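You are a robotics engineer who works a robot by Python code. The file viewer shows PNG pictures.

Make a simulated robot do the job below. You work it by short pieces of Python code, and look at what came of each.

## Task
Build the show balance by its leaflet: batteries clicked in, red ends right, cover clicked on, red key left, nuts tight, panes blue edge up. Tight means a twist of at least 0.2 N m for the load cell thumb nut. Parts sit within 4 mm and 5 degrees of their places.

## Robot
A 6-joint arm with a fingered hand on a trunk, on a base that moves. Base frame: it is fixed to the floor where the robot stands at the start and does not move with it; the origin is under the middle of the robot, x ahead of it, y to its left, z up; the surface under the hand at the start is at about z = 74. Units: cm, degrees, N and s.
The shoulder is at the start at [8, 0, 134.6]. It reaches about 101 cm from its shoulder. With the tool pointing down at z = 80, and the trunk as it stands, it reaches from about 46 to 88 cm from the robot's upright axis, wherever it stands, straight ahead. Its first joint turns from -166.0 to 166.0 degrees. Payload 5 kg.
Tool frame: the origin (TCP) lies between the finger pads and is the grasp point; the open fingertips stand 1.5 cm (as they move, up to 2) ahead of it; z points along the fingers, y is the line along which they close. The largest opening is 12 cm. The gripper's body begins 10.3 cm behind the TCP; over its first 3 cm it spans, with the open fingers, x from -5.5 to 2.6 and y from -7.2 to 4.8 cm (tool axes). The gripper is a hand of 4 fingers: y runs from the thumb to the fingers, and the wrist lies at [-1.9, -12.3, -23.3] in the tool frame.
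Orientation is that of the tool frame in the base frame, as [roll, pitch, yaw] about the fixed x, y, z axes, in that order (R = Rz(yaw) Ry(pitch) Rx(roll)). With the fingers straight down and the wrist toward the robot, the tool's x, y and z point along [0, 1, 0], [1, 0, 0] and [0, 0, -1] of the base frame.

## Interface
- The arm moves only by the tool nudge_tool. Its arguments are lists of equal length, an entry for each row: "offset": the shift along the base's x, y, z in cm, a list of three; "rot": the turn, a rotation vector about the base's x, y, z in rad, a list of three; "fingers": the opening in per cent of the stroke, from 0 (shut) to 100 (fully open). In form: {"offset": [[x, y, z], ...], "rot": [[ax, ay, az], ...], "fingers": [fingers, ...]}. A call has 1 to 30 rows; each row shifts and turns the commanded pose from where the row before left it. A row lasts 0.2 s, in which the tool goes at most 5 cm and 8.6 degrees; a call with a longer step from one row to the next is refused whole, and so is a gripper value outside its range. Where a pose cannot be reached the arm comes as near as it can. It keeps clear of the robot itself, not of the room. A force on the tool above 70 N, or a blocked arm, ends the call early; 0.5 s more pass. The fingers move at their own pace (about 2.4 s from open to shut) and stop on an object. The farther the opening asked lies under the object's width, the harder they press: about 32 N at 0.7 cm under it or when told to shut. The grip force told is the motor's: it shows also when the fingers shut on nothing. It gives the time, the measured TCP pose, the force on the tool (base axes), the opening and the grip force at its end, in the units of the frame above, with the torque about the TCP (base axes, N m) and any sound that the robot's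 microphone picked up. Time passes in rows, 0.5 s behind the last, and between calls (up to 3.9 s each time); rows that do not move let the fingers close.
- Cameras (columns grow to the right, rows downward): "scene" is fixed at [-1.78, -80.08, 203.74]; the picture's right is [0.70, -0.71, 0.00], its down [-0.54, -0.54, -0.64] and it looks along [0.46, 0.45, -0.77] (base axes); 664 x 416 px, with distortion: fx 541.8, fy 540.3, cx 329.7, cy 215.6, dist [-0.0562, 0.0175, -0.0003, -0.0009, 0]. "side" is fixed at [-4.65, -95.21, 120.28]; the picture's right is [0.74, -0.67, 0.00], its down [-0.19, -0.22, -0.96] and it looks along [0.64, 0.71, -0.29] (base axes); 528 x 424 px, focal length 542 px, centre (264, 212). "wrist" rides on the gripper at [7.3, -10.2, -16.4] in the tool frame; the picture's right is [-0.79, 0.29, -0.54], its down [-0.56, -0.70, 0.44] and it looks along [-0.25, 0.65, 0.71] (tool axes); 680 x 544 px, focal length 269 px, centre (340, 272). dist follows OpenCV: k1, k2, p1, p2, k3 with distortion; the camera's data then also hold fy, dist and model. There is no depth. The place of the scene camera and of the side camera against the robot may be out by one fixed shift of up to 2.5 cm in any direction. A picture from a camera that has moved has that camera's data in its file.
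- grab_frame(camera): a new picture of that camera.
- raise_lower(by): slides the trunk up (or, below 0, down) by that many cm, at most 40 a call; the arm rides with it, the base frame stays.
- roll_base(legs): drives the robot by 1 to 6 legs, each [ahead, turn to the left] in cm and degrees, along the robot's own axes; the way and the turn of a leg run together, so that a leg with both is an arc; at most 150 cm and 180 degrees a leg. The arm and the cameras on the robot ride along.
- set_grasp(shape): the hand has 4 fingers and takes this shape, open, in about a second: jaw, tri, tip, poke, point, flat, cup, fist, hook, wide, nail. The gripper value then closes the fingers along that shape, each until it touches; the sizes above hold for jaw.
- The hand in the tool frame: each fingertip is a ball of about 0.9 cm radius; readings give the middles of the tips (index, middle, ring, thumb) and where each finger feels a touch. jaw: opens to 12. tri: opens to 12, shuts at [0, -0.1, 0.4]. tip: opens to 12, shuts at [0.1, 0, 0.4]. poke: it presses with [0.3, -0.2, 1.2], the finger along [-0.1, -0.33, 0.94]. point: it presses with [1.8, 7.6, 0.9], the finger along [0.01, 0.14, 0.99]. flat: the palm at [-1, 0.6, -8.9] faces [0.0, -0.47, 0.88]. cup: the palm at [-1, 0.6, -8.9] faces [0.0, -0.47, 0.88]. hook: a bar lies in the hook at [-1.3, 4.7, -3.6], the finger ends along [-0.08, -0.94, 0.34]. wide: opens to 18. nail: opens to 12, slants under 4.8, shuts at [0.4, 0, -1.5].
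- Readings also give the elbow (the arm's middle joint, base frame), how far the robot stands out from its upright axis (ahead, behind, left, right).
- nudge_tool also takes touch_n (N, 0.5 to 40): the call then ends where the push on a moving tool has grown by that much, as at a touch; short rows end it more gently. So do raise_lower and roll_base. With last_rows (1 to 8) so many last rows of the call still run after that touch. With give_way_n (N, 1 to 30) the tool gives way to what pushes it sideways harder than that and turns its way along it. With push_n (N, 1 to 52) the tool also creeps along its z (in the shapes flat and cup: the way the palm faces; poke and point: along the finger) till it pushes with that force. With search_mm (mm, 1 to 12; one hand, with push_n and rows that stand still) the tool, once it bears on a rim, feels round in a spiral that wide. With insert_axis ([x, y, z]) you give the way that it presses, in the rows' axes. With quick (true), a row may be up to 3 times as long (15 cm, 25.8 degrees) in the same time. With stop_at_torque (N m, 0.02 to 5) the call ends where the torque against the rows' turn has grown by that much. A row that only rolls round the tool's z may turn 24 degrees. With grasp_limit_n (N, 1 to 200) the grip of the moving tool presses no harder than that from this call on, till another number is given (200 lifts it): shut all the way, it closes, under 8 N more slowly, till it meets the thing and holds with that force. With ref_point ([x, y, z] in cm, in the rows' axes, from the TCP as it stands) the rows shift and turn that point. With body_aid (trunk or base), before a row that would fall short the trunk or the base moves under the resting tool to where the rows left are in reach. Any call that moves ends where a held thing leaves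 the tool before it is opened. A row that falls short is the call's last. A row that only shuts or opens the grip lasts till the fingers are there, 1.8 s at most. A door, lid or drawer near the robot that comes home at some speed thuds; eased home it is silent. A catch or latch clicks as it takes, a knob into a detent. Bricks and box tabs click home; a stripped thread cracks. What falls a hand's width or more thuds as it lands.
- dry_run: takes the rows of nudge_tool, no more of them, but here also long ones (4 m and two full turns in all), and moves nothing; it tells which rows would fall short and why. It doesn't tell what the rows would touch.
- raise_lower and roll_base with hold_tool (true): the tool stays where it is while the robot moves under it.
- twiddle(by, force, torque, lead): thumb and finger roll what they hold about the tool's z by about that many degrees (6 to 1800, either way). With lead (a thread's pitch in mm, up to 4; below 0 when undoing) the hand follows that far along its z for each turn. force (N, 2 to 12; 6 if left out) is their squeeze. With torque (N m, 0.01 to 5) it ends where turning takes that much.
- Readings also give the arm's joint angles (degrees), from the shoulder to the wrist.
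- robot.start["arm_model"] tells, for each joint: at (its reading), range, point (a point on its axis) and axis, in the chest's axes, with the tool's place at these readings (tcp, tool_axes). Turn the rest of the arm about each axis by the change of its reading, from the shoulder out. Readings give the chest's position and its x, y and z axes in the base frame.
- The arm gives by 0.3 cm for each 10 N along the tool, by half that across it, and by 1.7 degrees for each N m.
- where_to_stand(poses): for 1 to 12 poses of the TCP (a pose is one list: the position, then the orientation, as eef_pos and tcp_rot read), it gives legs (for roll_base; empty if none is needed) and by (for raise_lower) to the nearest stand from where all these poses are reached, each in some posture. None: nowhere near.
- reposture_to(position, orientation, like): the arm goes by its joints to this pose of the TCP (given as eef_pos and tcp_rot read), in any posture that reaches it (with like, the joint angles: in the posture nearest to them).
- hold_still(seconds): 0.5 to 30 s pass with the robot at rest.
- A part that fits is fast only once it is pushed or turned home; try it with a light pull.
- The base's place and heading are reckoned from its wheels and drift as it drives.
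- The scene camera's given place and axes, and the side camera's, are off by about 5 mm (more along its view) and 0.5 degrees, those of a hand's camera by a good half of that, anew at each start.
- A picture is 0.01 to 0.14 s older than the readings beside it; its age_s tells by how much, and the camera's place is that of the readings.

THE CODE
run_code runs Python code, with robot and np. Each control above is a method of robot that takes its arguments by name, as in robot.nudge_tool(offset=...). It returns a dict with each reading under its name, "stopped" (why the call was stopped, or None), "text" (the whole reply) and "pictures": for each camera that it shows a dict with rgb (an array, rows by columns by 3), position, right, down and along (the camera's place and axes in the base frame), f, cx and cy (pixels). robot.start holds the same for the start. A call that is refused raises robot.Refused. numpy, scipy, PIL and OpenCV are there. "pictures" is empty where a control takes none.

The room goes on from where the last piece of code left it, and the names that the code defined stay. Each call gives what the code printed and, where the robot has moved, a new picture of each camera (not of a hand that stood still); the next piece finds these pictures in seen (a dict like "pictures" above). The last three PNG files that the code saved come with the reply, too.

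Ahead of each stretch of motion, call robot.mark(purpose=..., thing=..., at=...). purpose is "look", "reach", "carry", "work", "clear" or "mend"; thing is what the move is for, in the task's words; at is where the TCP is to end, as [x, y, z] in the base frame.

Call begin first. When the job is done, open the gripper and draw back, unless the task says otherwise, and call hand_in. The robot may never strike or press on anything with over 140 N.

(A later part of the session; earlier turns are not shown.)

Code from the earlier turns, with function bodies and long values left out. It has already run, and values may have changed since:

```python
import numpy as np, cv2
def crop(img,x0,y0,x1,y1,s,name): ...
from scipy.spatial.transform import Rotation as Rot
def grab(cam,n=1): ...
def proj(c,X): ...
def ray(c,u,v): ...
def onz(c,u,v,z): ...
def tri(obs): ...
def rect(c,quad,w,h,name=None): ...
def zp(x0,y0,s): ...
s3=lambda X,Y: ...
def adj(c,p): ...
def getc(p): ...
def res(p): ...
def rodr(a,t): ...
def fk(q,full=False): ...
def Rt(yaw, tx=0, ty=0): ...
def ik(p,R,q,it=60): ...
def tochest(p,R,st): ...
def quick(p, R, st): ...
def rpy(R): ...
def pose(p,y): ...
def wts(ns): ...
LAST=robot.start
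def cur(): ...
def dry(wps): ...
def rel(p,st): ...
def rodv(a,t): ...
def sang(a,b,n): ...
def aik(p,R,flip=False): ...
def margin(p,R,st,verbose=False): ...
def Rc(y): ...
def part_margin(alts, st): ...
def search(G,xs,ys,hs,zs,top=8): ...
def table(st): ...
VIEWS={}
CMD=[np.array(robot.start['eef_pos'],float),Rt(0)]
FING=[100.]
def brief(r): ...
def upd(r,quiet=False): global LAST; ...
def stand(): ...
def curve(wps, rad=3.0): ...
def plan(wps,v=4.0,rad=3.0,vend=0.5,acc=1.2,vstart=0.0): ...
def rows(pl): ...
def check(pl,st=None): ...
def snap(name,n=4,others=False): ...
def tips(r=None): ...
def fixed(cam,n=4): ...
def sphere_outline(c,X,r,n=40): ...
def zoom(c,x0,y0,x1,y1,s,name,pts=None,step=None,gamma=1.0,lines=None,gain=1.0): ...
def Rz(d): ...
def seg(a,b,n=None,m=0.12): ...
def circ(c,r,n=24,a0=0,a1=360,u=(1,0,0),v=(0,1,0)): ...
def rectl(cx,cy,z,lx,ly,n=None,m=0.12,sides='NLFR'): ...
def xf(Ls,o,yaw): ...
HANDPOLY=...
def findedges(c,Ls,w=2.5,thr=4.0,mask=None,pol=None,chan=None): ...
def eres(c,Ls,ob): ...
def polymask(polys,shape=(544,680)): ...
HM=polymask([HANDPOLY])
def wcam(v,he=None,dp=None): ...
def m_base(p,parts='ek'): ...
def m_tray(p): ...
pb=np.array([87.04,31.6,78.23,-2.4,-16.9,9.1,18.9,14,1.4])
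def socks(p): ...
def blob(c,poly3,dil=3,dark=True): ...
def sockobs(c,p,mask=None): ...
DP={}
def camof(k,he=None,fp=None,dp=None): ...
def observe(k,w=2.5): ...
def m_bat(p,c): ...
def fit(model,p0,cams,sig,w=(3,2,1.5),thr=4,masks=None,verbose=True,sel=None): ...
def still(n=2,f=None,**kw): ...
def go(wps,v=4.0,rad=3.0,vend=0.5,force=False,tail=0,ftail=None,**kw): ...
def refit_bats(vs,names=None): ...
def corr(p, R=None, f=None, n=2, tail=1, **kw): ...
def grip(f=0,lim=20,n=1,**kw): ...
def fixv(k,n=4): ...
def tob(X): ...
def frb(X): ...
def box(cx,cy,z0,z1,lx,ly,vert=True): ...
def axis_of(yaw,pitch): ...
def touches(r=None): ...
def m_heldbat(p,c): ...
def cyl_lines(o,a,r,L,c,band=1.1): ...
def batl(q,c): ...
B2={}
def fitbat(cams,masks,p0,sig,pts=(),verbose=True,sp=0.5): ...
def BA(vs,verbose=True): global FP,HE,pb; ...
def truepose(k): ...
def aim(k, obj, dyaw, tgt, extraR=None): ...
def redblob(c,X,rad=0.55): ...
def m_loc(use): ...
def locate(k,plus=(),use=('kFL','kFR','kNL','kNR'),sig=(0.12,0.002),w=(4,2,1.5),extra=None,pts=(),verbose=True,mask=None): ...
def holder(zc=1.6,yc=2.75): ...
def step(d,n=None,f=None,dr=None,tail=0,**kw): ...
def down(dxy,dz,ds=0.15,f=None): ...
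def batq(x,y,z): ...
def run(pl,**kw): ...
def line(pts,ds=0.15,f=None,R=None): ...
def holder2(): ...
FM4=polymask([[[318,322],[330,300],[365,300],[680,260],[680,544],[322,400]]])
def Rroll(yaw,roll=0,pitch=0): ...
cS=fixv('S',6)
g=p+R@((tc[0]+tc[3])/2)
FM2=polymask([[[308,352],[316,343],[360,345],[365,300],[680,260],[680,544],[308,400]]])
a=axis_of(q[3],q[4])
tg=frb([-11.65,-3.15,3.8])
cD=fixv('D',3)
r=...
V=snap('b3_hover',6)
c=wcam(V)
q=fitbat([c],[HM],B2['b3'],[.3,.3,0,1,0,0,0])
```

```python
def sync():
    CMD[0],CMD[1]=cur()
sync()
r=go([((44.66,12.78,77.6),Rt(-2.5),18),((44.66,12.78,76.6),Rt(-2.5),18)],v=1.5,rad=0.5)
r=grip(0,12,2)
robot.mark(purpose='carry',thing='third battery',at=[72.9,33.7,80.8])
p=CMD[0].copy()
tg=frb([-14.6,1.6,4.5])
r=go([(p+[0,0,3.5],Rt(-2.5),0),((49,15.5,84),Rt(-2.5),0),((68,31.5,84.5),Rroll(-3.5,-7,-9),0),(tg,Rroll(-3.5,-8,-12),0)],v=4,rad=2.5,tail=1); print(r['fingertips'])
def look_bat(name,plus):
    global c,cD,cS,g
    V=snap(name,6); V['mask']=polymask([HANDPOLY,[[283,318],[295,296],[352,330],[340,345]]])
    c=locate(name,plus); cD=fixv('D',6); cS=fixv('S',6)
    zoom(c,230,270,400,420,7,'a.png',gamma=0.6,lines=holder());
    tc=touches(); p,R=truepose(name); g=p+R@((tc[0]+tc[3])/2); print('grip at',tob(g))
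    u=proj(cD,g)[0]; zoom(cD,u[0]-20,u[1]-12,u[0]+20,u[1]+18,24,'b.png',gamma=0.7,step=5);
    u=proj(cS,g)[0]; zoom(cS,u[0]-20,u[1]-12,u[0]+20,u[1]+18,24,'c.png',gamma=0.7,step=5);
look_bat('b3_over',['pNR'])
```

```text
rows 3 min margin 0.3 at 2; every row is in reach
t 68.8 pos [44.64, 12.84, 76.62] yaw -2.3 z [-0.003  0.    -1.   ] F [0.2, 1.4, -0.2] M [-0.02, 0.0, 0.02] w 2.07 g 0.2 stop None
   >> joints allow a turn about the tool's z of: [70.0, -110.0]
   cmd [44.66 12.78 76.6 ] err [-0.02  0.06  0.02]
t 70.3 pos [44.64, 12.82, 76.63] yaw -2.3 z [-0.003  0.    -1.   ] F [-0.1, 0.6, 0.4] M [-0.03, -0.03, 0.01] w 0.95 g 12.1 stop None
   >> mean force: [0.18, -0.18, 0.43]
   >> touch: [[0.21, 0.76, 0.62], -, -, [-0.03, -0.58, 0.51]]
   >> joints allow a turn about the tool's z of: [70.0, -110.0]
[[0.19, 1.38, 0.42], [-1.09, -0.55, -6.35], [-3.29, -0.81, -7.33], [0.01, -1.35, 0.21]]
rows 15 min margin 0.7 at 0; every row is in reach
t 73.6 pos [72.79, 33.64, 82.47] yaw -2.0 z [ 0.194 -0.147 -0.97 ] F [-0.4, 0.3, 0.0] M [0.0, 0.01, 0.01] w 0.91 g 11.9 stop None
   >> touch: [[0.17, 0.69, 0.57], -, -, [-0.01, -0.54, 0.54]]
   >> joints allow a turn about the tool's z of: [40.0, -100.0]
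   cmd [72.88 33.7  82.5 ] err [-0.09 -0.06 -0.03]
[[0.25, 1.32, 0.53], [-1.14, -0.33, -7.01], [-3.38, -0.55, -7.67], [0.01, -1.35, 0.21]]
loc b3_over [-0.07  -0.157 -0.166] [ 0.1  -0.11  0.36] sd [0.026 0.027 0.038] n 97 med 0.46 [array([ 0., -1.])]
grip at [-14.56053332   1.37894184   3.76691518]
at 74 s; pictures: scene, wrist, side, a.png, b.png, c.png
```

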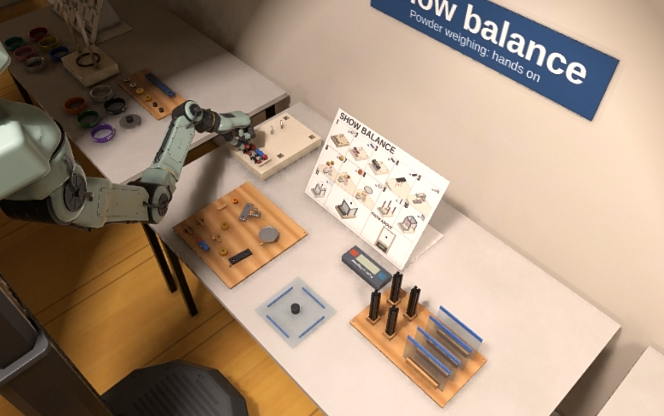

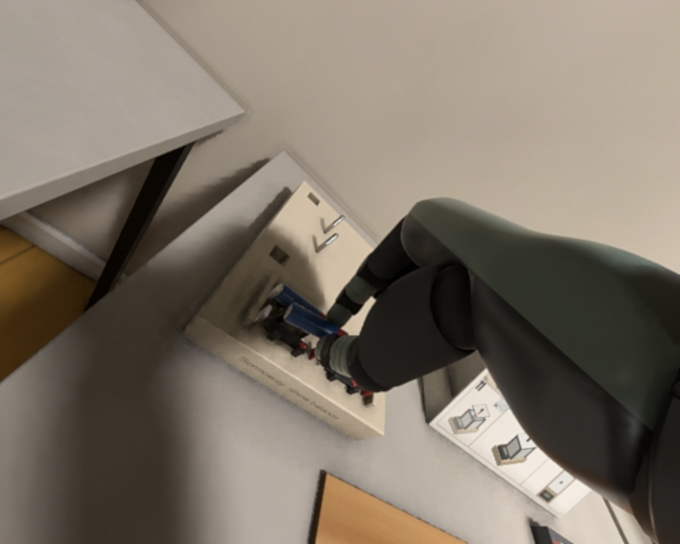

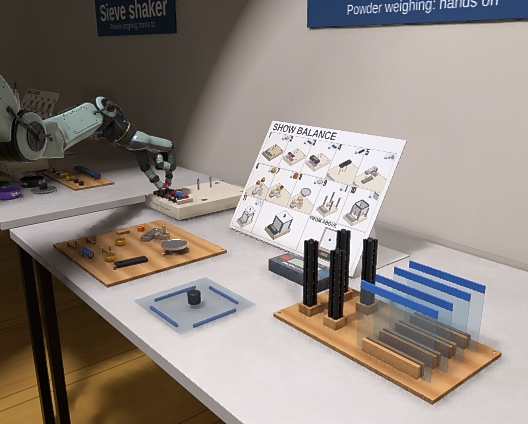

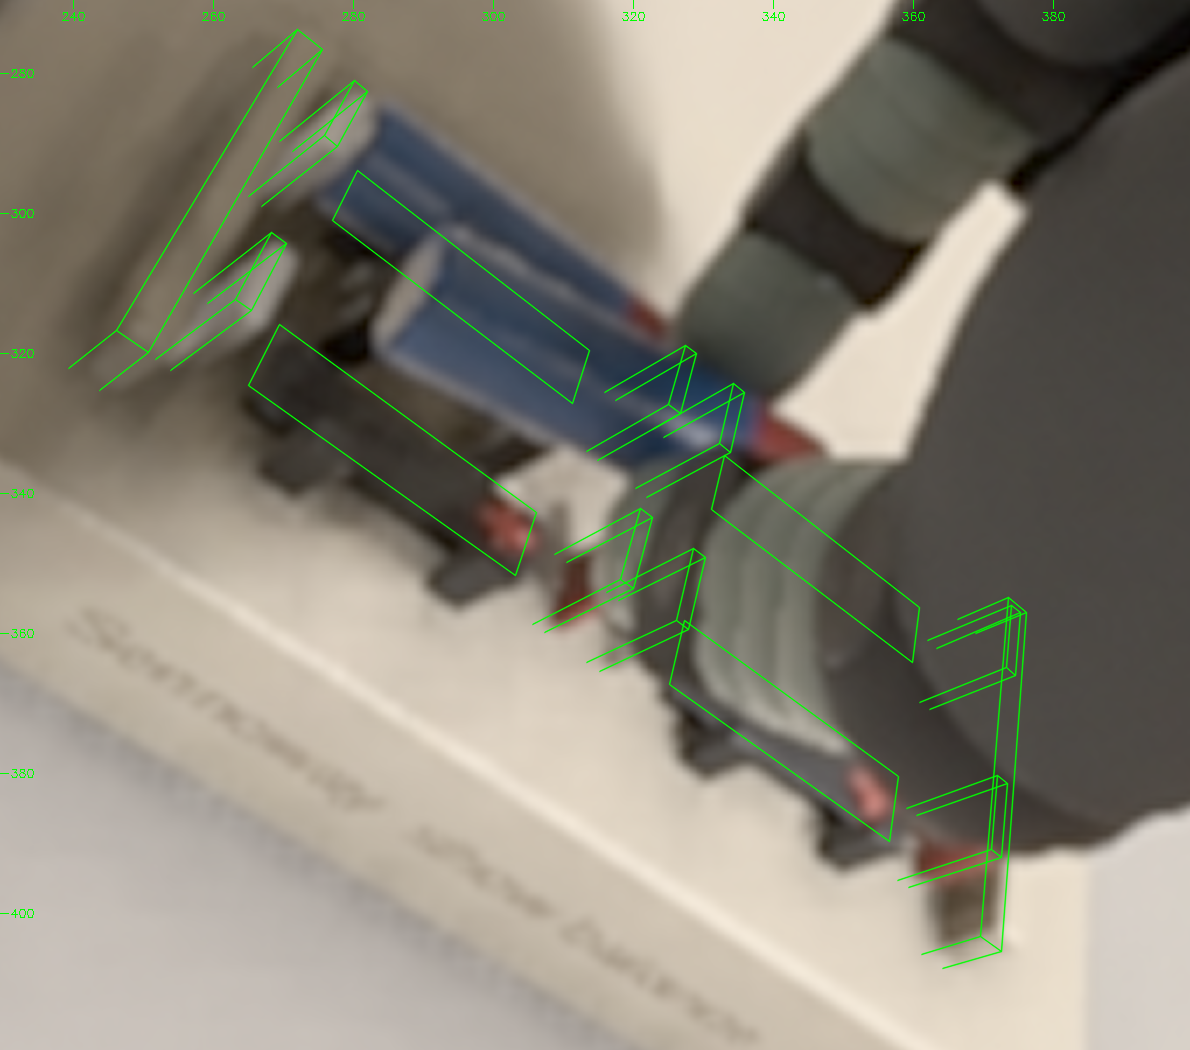

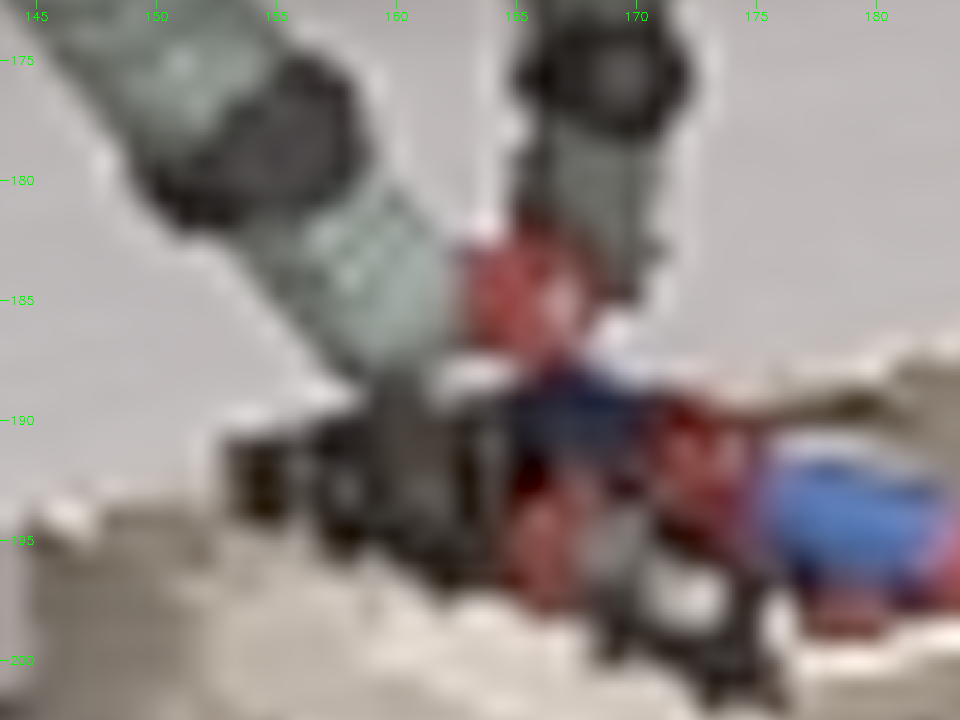

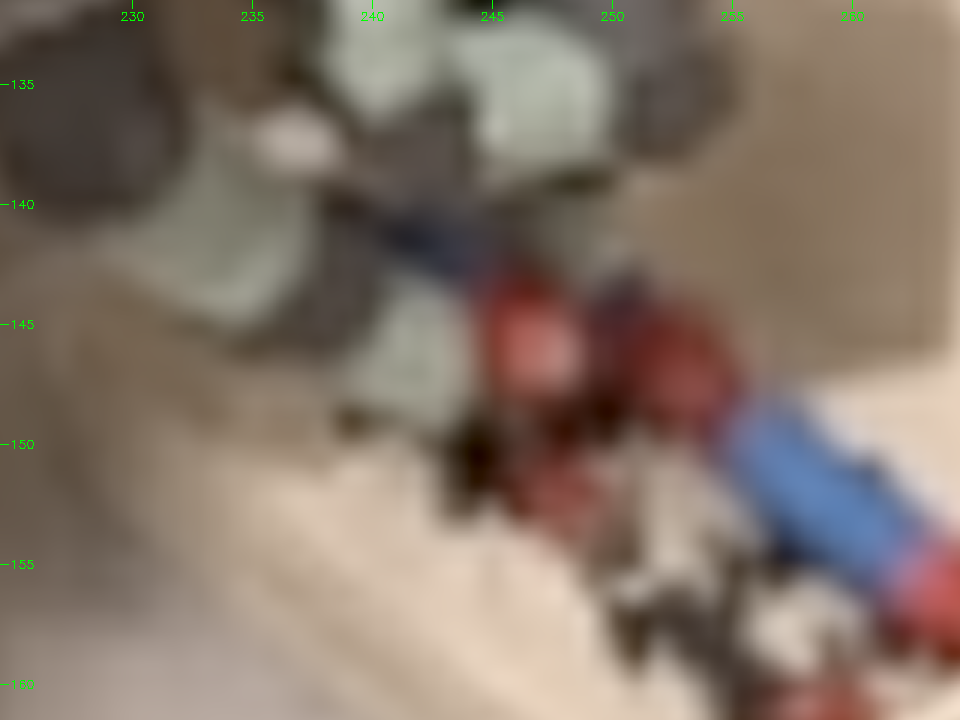

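```python
DP.pop('b3_over'); c=locate('b3_over',['pNL'])
tc=touches(); p,R=truepose('b3_over'); g=p+R@((tc[0]+tc[3])/2); print('grip at',tob(g))
FM=polymask([[[312,352],[316,336],[325,332],[340,334],[362,334],[365,300],[680,260],[680,544],[320,400]],[[324,314],[340,290],[380,250],[400,300],[342,325]],[[296,298],[330,312],[330,322],[296,304]]])
a0=axis_of(-2,8); 
q=fitbat([c],[FM],[*(g-1.25*a0+0.3*R[:,2]),0,8,0.715,0.93],[.15,.5,.15,6,4,0,0],pts=[(cD,(166.8,185.2)),(cS,(247.6,146.3))])
a=axis_of(q[3],q[4]); d_=g-q[:3]; print('touch mid minus axis',(d_-a*(d_@a)).round(3),'along',d_@a)
print(tob(q[:3]).round(2),'left end',tob(q[:3]-2.4*a).round(2),'red end',tob(q[:3]+2.6*a).round(2),q[3]-pb[3])
zoom(c,270,285,370,360,11,'a.png',lines=batl(q,c),gamma=0.6);
```

```text
loc b3_over [-0.001 -0.137 -0.304] [ 0.04 -0.34  0.23] sd [0.05  0.031 0.09 ] n 96 med 0.51 [array([-1. , -0.8])]
grip at [-14.49031963   1.40193598   3.6296269 ]
bat [73.012 34.679 81.356  0.141  9.305  0.715  0.93 ] sd [0.1  0.09 0.11 1.56 1.65 0.   0.  ] [22] [0.16] [array([0.9, 0.7]), array([0.4, 0.1])]
touch mid minus axis [-0.036  0.013  0.081] along 1.2086682105934756
[-14.52   2.58   3.35] left end [-14.64   4.95   2.97] red end [-14.38   0.02   3.77] 2.99267523300965
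at 74 s; pictures: a.png
```

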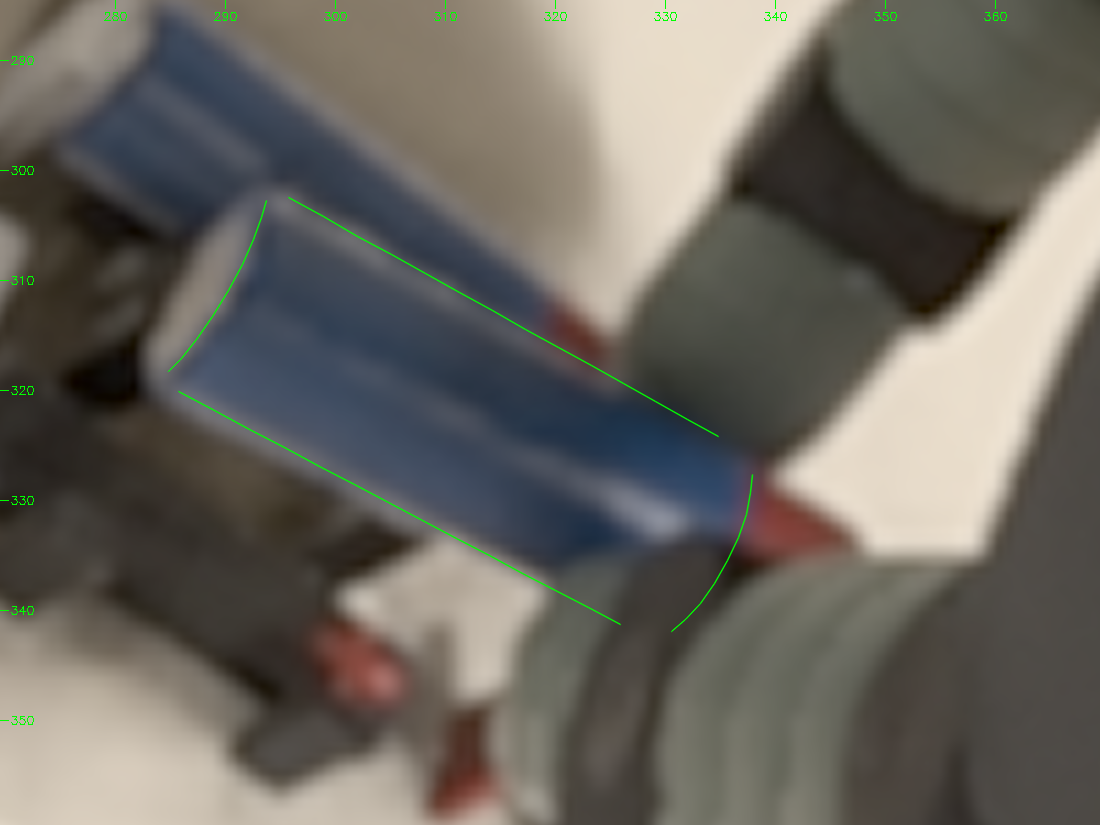

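```python
def edgereport(k,use=('kFL','kFR','kNL','kNR')):
    c=camof(k); Ls=m_loc(use); ob=findedges(c,Ls,2,3,VIEWS[k].get('mask',HM)); e=eres(c,Ls,ob)
    print([(int(l),int((ob[:,4]==l).sum()),float(np.median(e[ob[:,4]==l]).round(2))) for l in np.unique(ob[:,4])]); return Ls
Ls=edgereport('b3_over'); edgereport('b2_over'); edgereport('b1_over')
zoom(c,180,170,400,450,4.5,'a.png',lines=Ls,gamma=0.7);
```

```text
[(0, 23, -0.15), (1, 24, -0.29), (2, 17, -0.04), (3, 1, -0.48), (4, 4, 0.71), (5, 4, 1.0), (6, 4, 0.07), (7, 4, 1.29), (16, 4, 1.65), (17, 4, 0.64), (18, 4, 0.75), (19, 3, 0.34)]
[(0, 21, 0.28), (1, 24, 0.01), (2, 24, 0.0), (3, 1, 0.11), (4, 4, 1.0), (5, 4, 1.36), (6, 4, 0.64), (7, 4, 1.85), (8, 4, 0.65), (9, 4, 0.98), (10, 4, 0.12), (11, 4, 1.13), (16, 4, 2.0), (17, 1, -0.89), (18, 4, 1.47)]
[(0, 23, 0.13), (1, 24, -0.16), (2, 14, 0.0), (3, 4, 0.15), (4, 4, 0.83), (5, 4, 1.16), (6, 4, 0.39), (7, 4, 1.43), (16, 4, 1.58), (17, 4, 1.48), (18, 4, 1.56), (19, 1, 1.91)]
at 74 s; pictures: a.png
```

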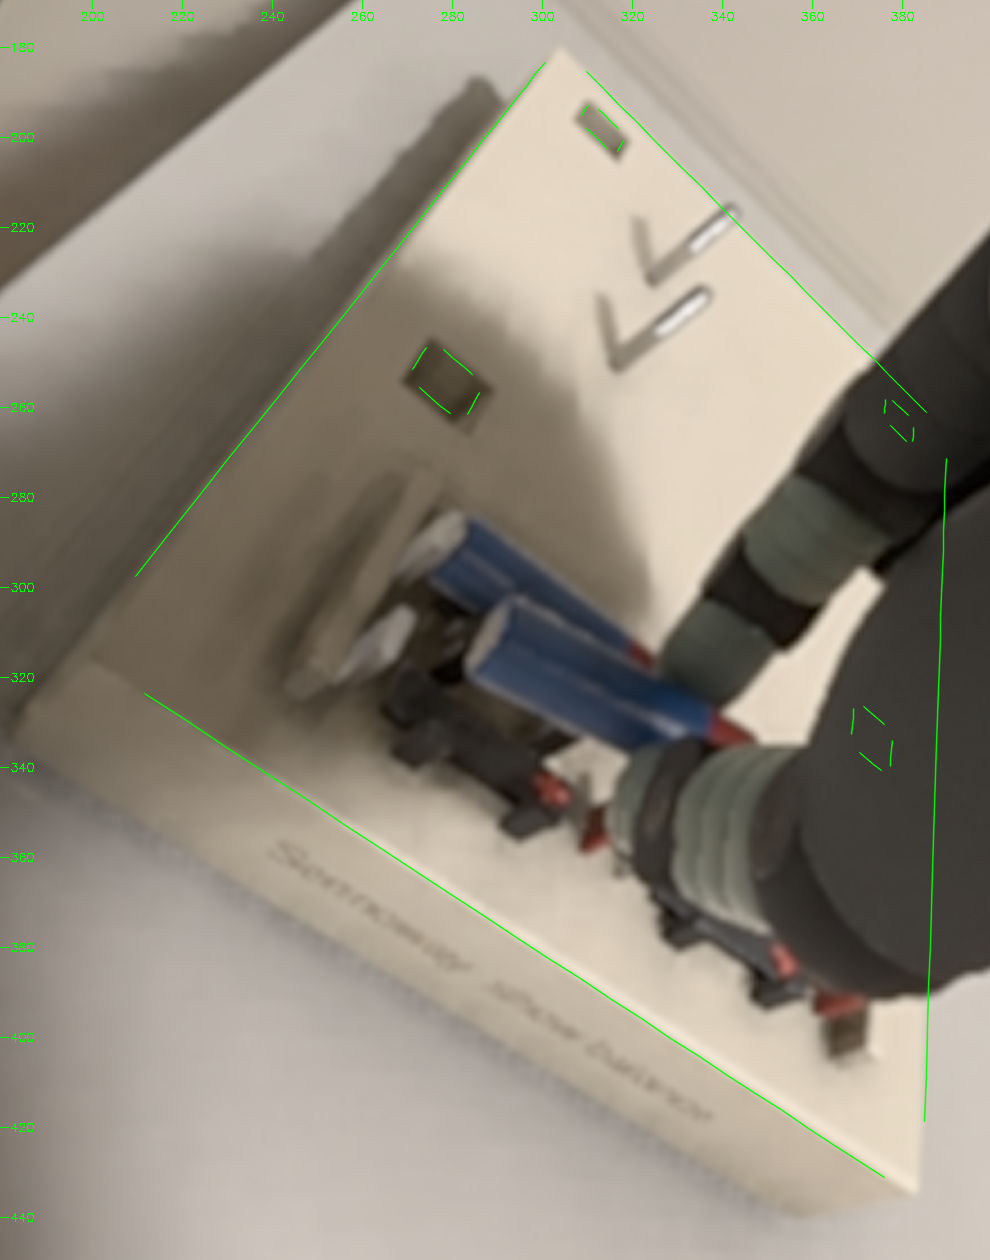

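```python
def m_loc(use):
    Ls=m_base(pb,'e')
    for n,x in socks(pb).items():
        if n in use: Ls+=xf(rectl(0,0,0,1.75,1.75,n=5,m=0.2),x,pb[3])
    return Ls
DP.pop('b3_over'); c=locate('b3_over',[]); edgereport('b3_over')
pl=step([0.08,0.3,-0.7],n=2,dr=[0,0,-2.5]); r=run(pl+[(pl[-1][0]+[0,0.03*k,-0.2*k],pl[-1][1],0) for k in(1,2,3,4)],touch_n=2.5)
if not r['stopped']: r=run(line([[0.04,0.9,-0.1]],0.1),touch_n=1.5); print(r['fingertips'])
V=snap('b3_in',4); V['mask']=VIEWS['b3_over']['mask']
c=locate('b3_in',[]); cD=fixv('D',4)
p0_,R0_=truepose('b3_over'); p1_,R1_=truepose('b3_in')
q2=q.copy(); q2[:3]=p1_+R1_@R0_.T@(q[:3]-p0_); q2[3]-=2.5
print(tob(q2[:3]).round(2),tob(p1_).round(2))
zoom(c,260,280,380,380,10,'a.png',gamma=0.6,lines=batl(q2,c));
zoom(cD,145,172,190,207,22,'b.png',gamma=0.7,step=5);
```

```text
loc b3_over [-0.11  -0.138 -0.109] [ 0.15 -0.04  0.34] sd [0.039 0.031 0.062] n 105 med 0.31 []
[(0, 22, -0.14), (1, 24, -0.05), (2, 16, 0.03), (3, 1, 0.96), (4, 5, 0.16), (5, 5, 0.27), (6, 5, -0.22), (7, 5, 0.28), (16, 5, 0.44), (17, 5, -0.78), (18, 5, 0.32), (19, 5, -0.49)]
t 75.5 pos [72.83, 34.03, 80.91] yaw -4.2 z [ 0.186 -0.156 -0.97 ] F [0.4, 0.1, -0.2] M [-0.01, 0.01, 0.01] w 0.92 g 12.1 stop None
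   >> touch: [[0.18, 0.66, 0.61], -, -, [-0.07, -0.59, 0.55]]
   >> joints allow a turn about the tool's z of: [30.0, -100.0]
   cmd [72.96 34.12 81.  ] err [-0.13 -0.09 -0.09]
t 77.1 pos [72.78, 34.38, 80.95] yaw -4.2 z [ 0.186 -0.156 -0.97 ] F [-0.9, -0.8, 0.1] M [0.0, 0.02, -0.01] w 0.95 g 12.0 stop stopped in row 6: the force on the tool changed by as much as was asked; the commanded pose now lies on the row's line, as far along as the tool got
   >> touch: [[0.23, 0.7, 0.62], -, -, [0.04, -0.55, 0.45]]
   >> joints allow a turn about the tool's z of: [30.0, -100.0]
   >> stopped in row 6: the force on the tool changed by as much as was asked; the commanded pose now lies on the row's line, as far along as the tool got
[[0.25, 1.32, 0.53], [-1.14, -0.33, -7.01], [-3.38, -0.55, -7.67], [0.01, -1.35, 0.21]]
loc b3_in [ 0.026 -0.037  0.017] [-0.01 -0.12 -0.03] sd [0.037 0.028 0.048] n 89 med 0.24 []
[-14.38   3.41   1.95] [-14.7    2.24   2.96]
at 77 s; pictures: scene, wrist, side, a.png, b.png
```

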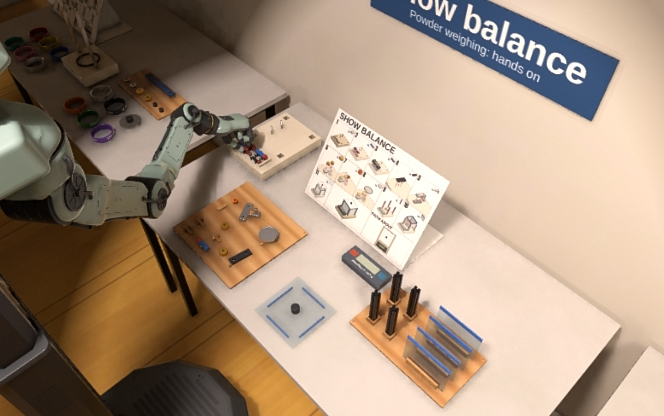

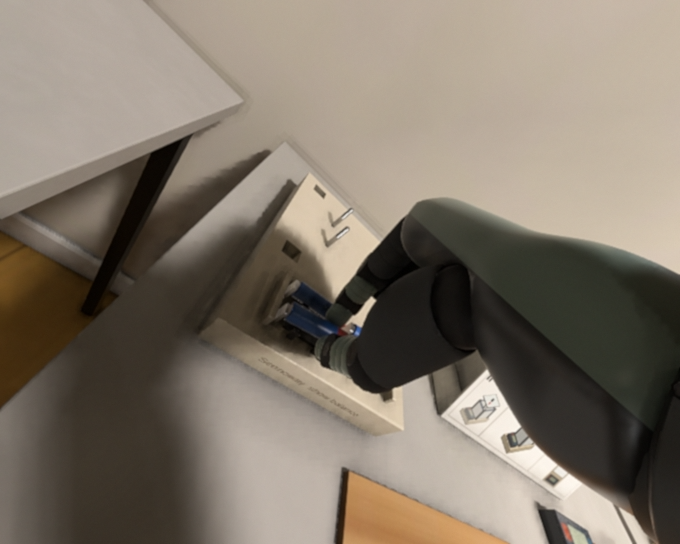

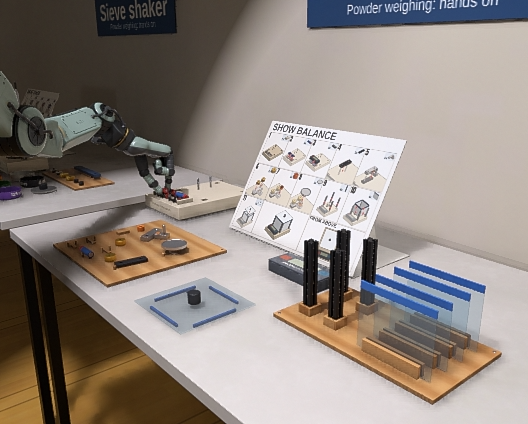

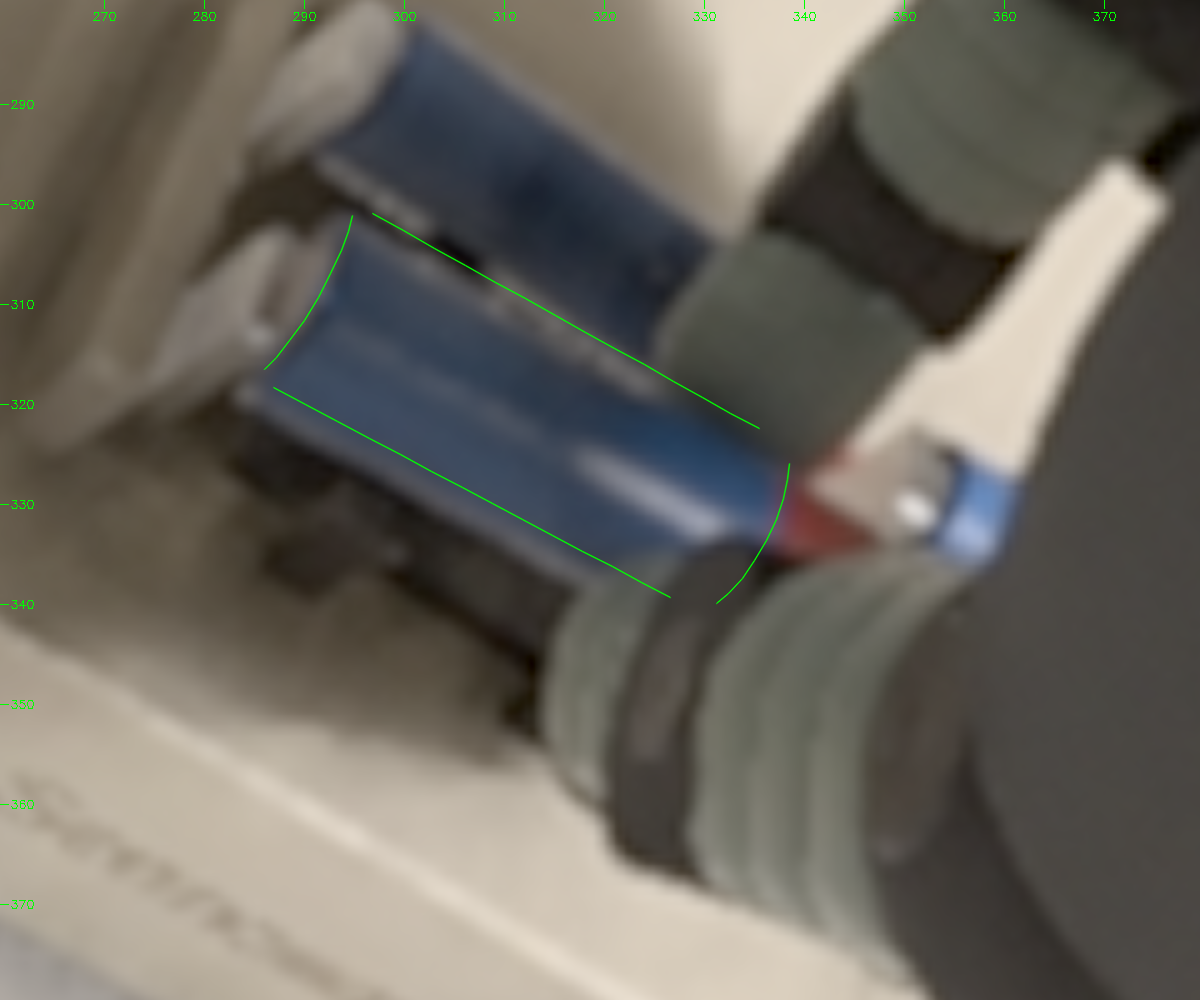

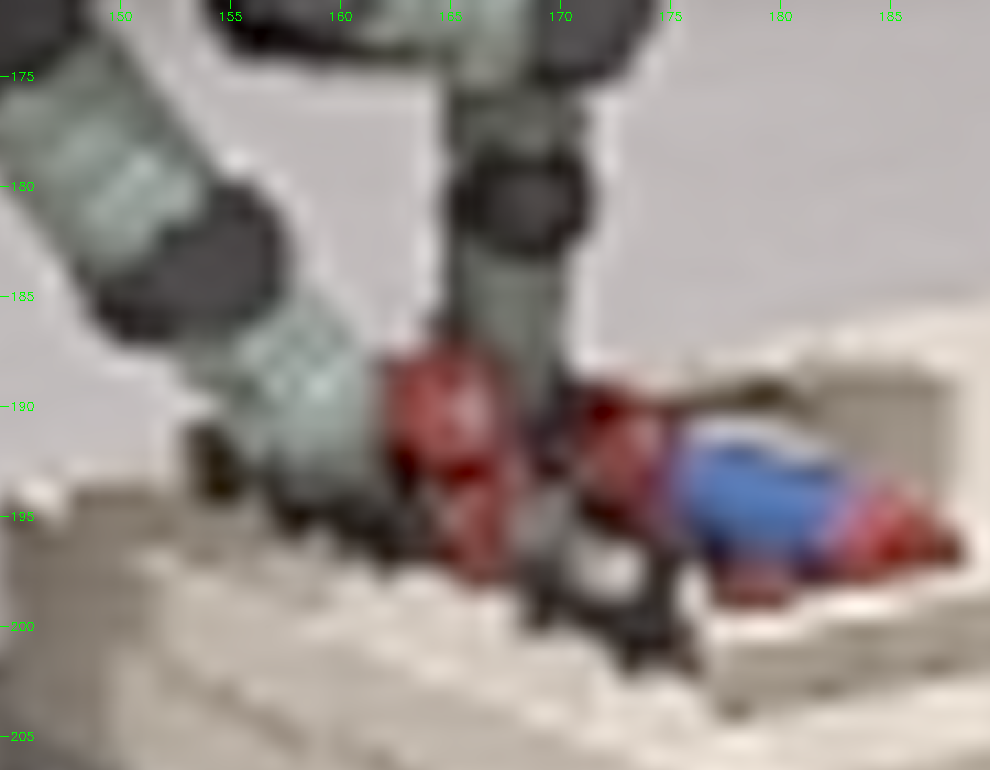

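```python
r=run(step([0.08,-0.03,-0.9],n=8,dr=[7,0,0]),touch_n=3); print(r['fingertips'],tob(cur()[0]))
r=still(2,18); sync()
V=snap('b3_rel',4); V['mask']=VIEWS['b2_rel']['mask']; c=locate('b3_rel',[]); cD=fixv('D',3)
q=batq(-14.5,3.3,1.7); q[4]=6
q=fitbat([c],[FM2],q,[.05,.3,.3,0.7,6,0,0])
a=axis_of(q[3],q[4]); print(tob(q[:3]).round(2),'left end',tob(q[:3]-2.4*a).round(2),'red end',tob(q[:3]+2.6*a).round(2))
zoom(c,260,280,380,380,10,'a.png',gamma=0.6,lines=batl(q,c));
zoom(cD,145,172,190,207,22,'b.png',gamma=0.7,step=5,lines=batl(q,cD));
```

```text
t 78.9 pos [72.94, 34.26, 80.52] yaw -5.5 z [ 0.187 -0.089 -0.978] F [0.7, -2.1, 0.4] M [0.0, -0.01, -0.04] w 1.0 g 11.9 stop stopped in row 6: the force on the tool changed by as much as was asked; the commanded pose now lies on the row's line, as far along as the tool got
   >> touch: [[0.16, 0.7, 0.67], -, -, [0.03, -0.65, 0.52]]
   >> joints allow a turn about the tool's z of: [40.0, -100.0]
   >> stopped in row 6: the force on the tool changed by as much as was asked; the commanded pose now lies on the row's line, as far along as the tool got
[[0.25, 1.32, 0.53], [-1.14, -0.33, -7.01], [-3.38, -0.55, -7.67], [-0.08, -1.32, 0.29]] [-14.56667151   2.15963744   2.51702006]
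t 80.2 pos [72.78, 34.56, 80.57] yaw -5.4 z [ 0.188 -0.087 -0.978] F [-3.0, 0.1, 0.1] M [-0.01, 0.01, 0.02] w 2.14 g 0.0 stop None
   >> mean force: [-1.15, -1.62, 0.84]
   >> touch: [[0.47, 2.12, 1.31], -, -, -]
   >> joints allow a turn about the tool's z of: [40.0, -100.0]
loc b3_rel [-0.014  0.019 -0.047] [ 0.   -0.05 -0.09] sd [0.033 0.027 0.043] n 87 med 0.21 []
bat [73.135 35.344 79.607 -3.442  3.843  0.715  0.93 ] sd [0.08 0.07 0.1  0.78 1.17 0.   0.  ] [40] [0.46] []
[-14.43   3.25   1.6 ] left end [-14.4    5.65   1.44] red end [-14.45   0.66   1.78]
at 80 s; pictures: scene, wrist, side, a.png, b.png
```

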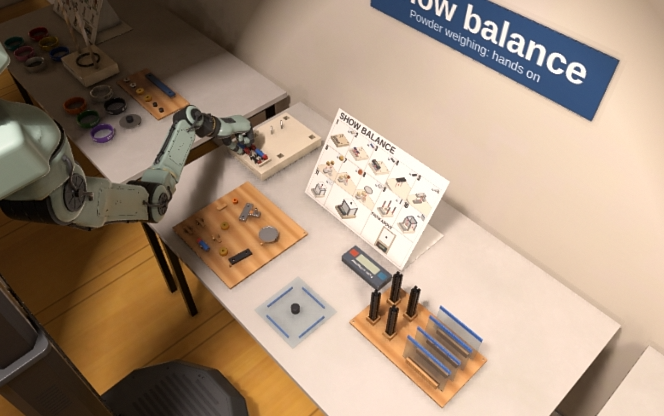

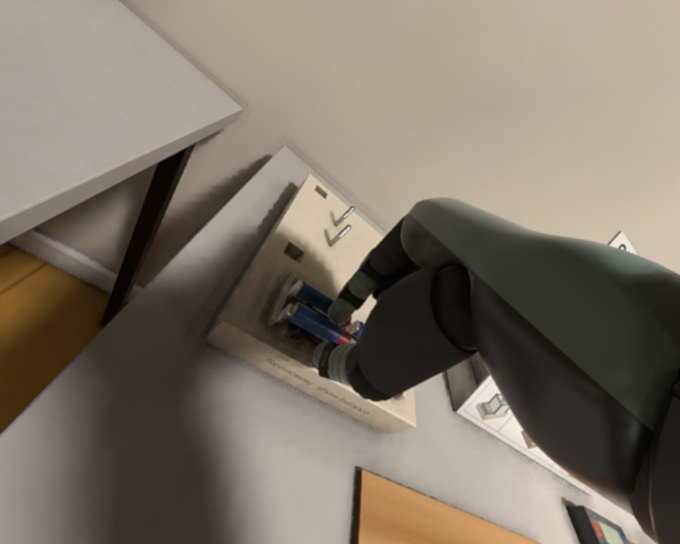

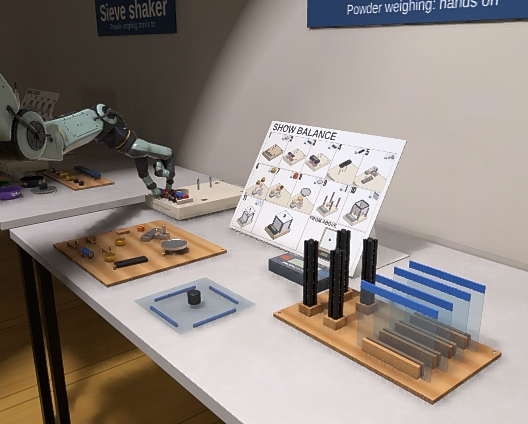

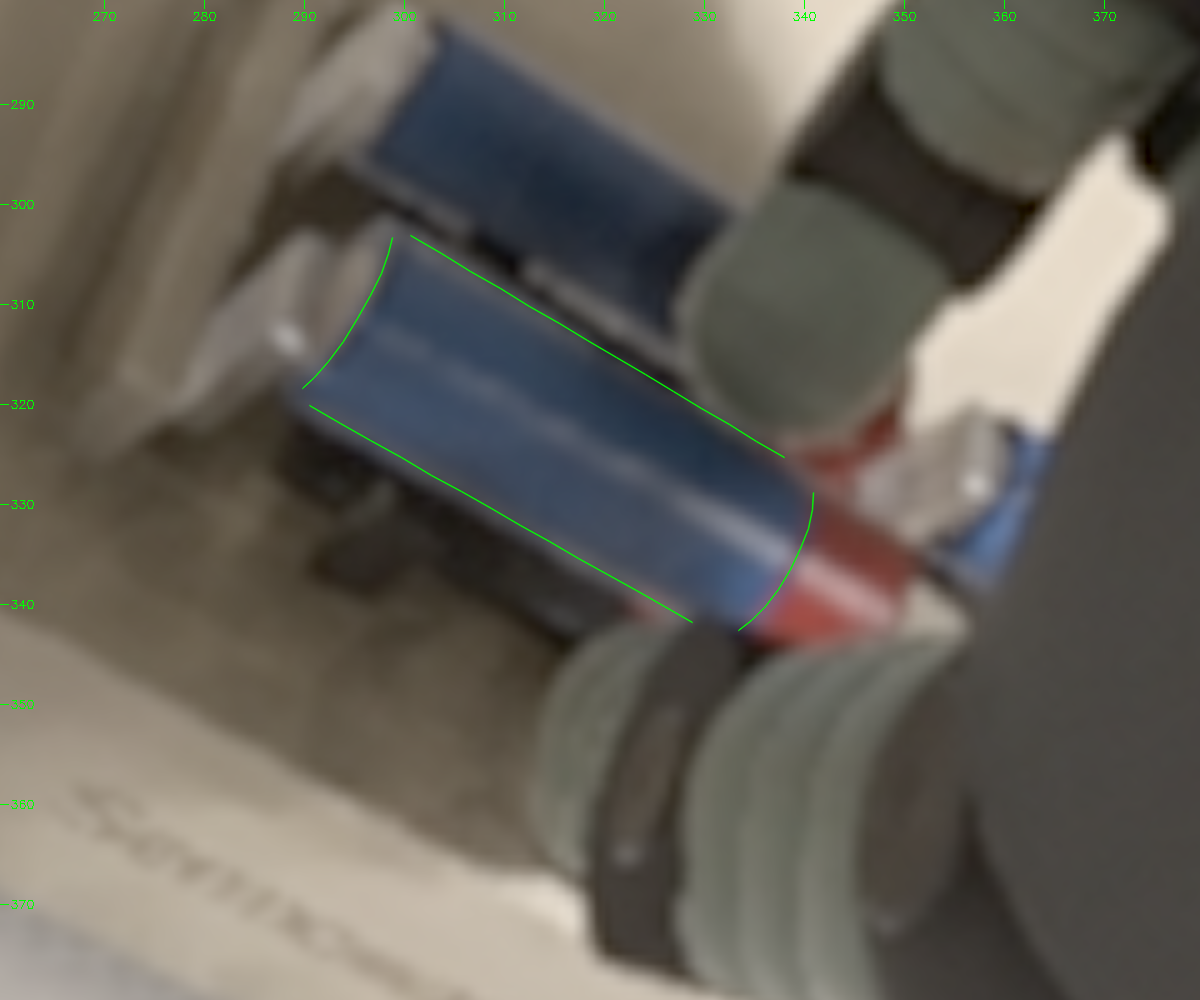

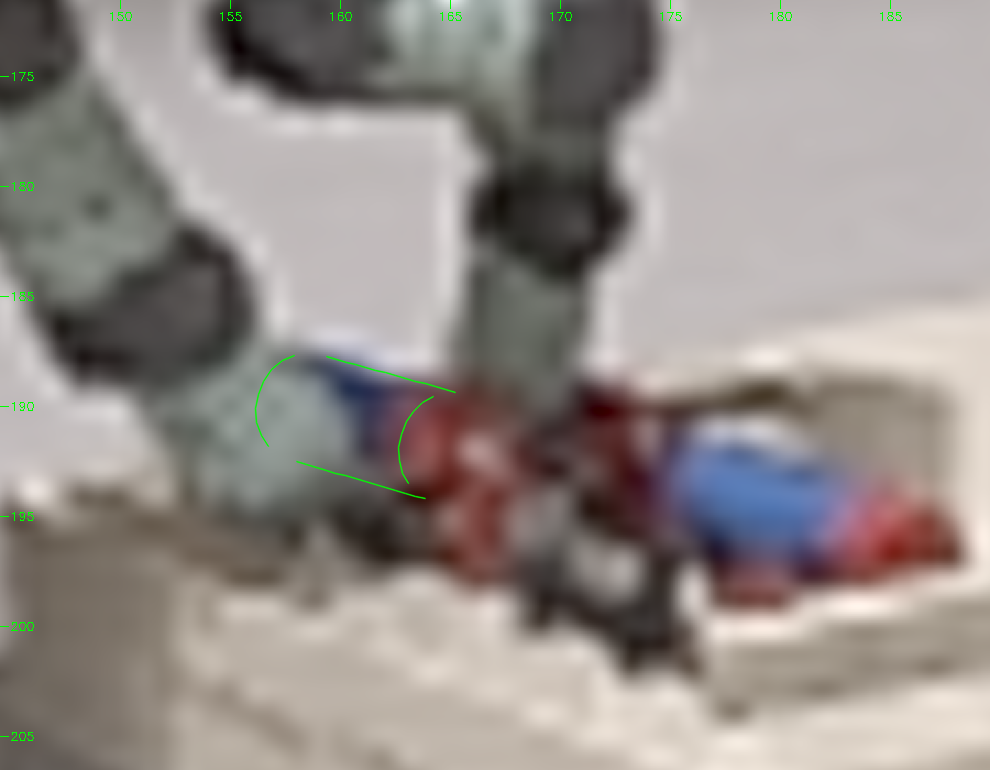

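```python
def pressbat(x,y,name):
    tg=frb([x+0.2,y-0.45,4.2])
    robot.mark(purpose='work',thing=name,at=[float(a) for a in (tg-[0,0,1.2]).round(1)])
    go([(CMD[0]+[0,0.1,1.2],Rot.from_rotvec(0.5*Rot.from_matrix(Rt(-2.85)@CMD[1].T).as_rotvec()).as_matrix()@CMD[1],FING[0]),(tg,Rt(-2.85),2)],v=2,rad=0.5,tail=1,ftail=0,grasp_limit_n=10)
    r=run(line([[0,0.1,-2.8]],0.2,f=0),touch_n=17); print(r['fingertips'],tob(cur()[0])); sync()
    V=snap('tmp',3); c=wcam(V); cD=fixv('D',3)
    zoom(c,240,280,380,380,8,'a.png',gamma=0.6,lines=batl(batq(x,y+0.1,1.22),c));
    zoom(cD,145,172,195,210,20,'b.png',gamma=0.7,step=5);
pressbat(-14.5,3.19,'third battery')
```

```text
rows 6 min margin 16.0 at 4; every row is in reach
t 82.3 pos [73.21, 34.67, 82.28] yaw -3.0 z [-0.003  0.005 -1.   ] F [0.7, -0.1, -0.2] M [0.0, -0.01, 0.04] w 0.0 g 10.5 stop None
   >> joints allow a turn about the tool's z of: [40.0, -80.0]
   cmd [73.24 34.83 82.2 ] err [-0.03 -0.16  0.08]
t 85.7 pos [73.3, 34.66, 80.91] yaw -3.0 z [-0.005  0.009 -1.   ] F [-1.7, 0.4, 3.9] M [0.02, 0.04, 0.01] w 0.0 g 5.0 stop stopped in row 15: the force on the tool changed by as much as was asked; the commanded pose now lies on the row's line, as far along as the tool got
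   >> joints allow a turn about the tool's z of: [30.0, -80.0]
   >> heard: snap
   >> stopped in row 15: the force on the tool changed by as much as was asked; the commanded pose now lies on the row's line, as far along as the tool got
[[0.37, 0.45, 0.5], [-1.08, -0.36, -6.2], [-3.25, -0.78, -7.03], [-0.12, -0.9, 0.55]] [-14.22701972   2.57705409   2.90702006]
at 86 s; pictures: scene, wrist, side, a.png, b.png
```

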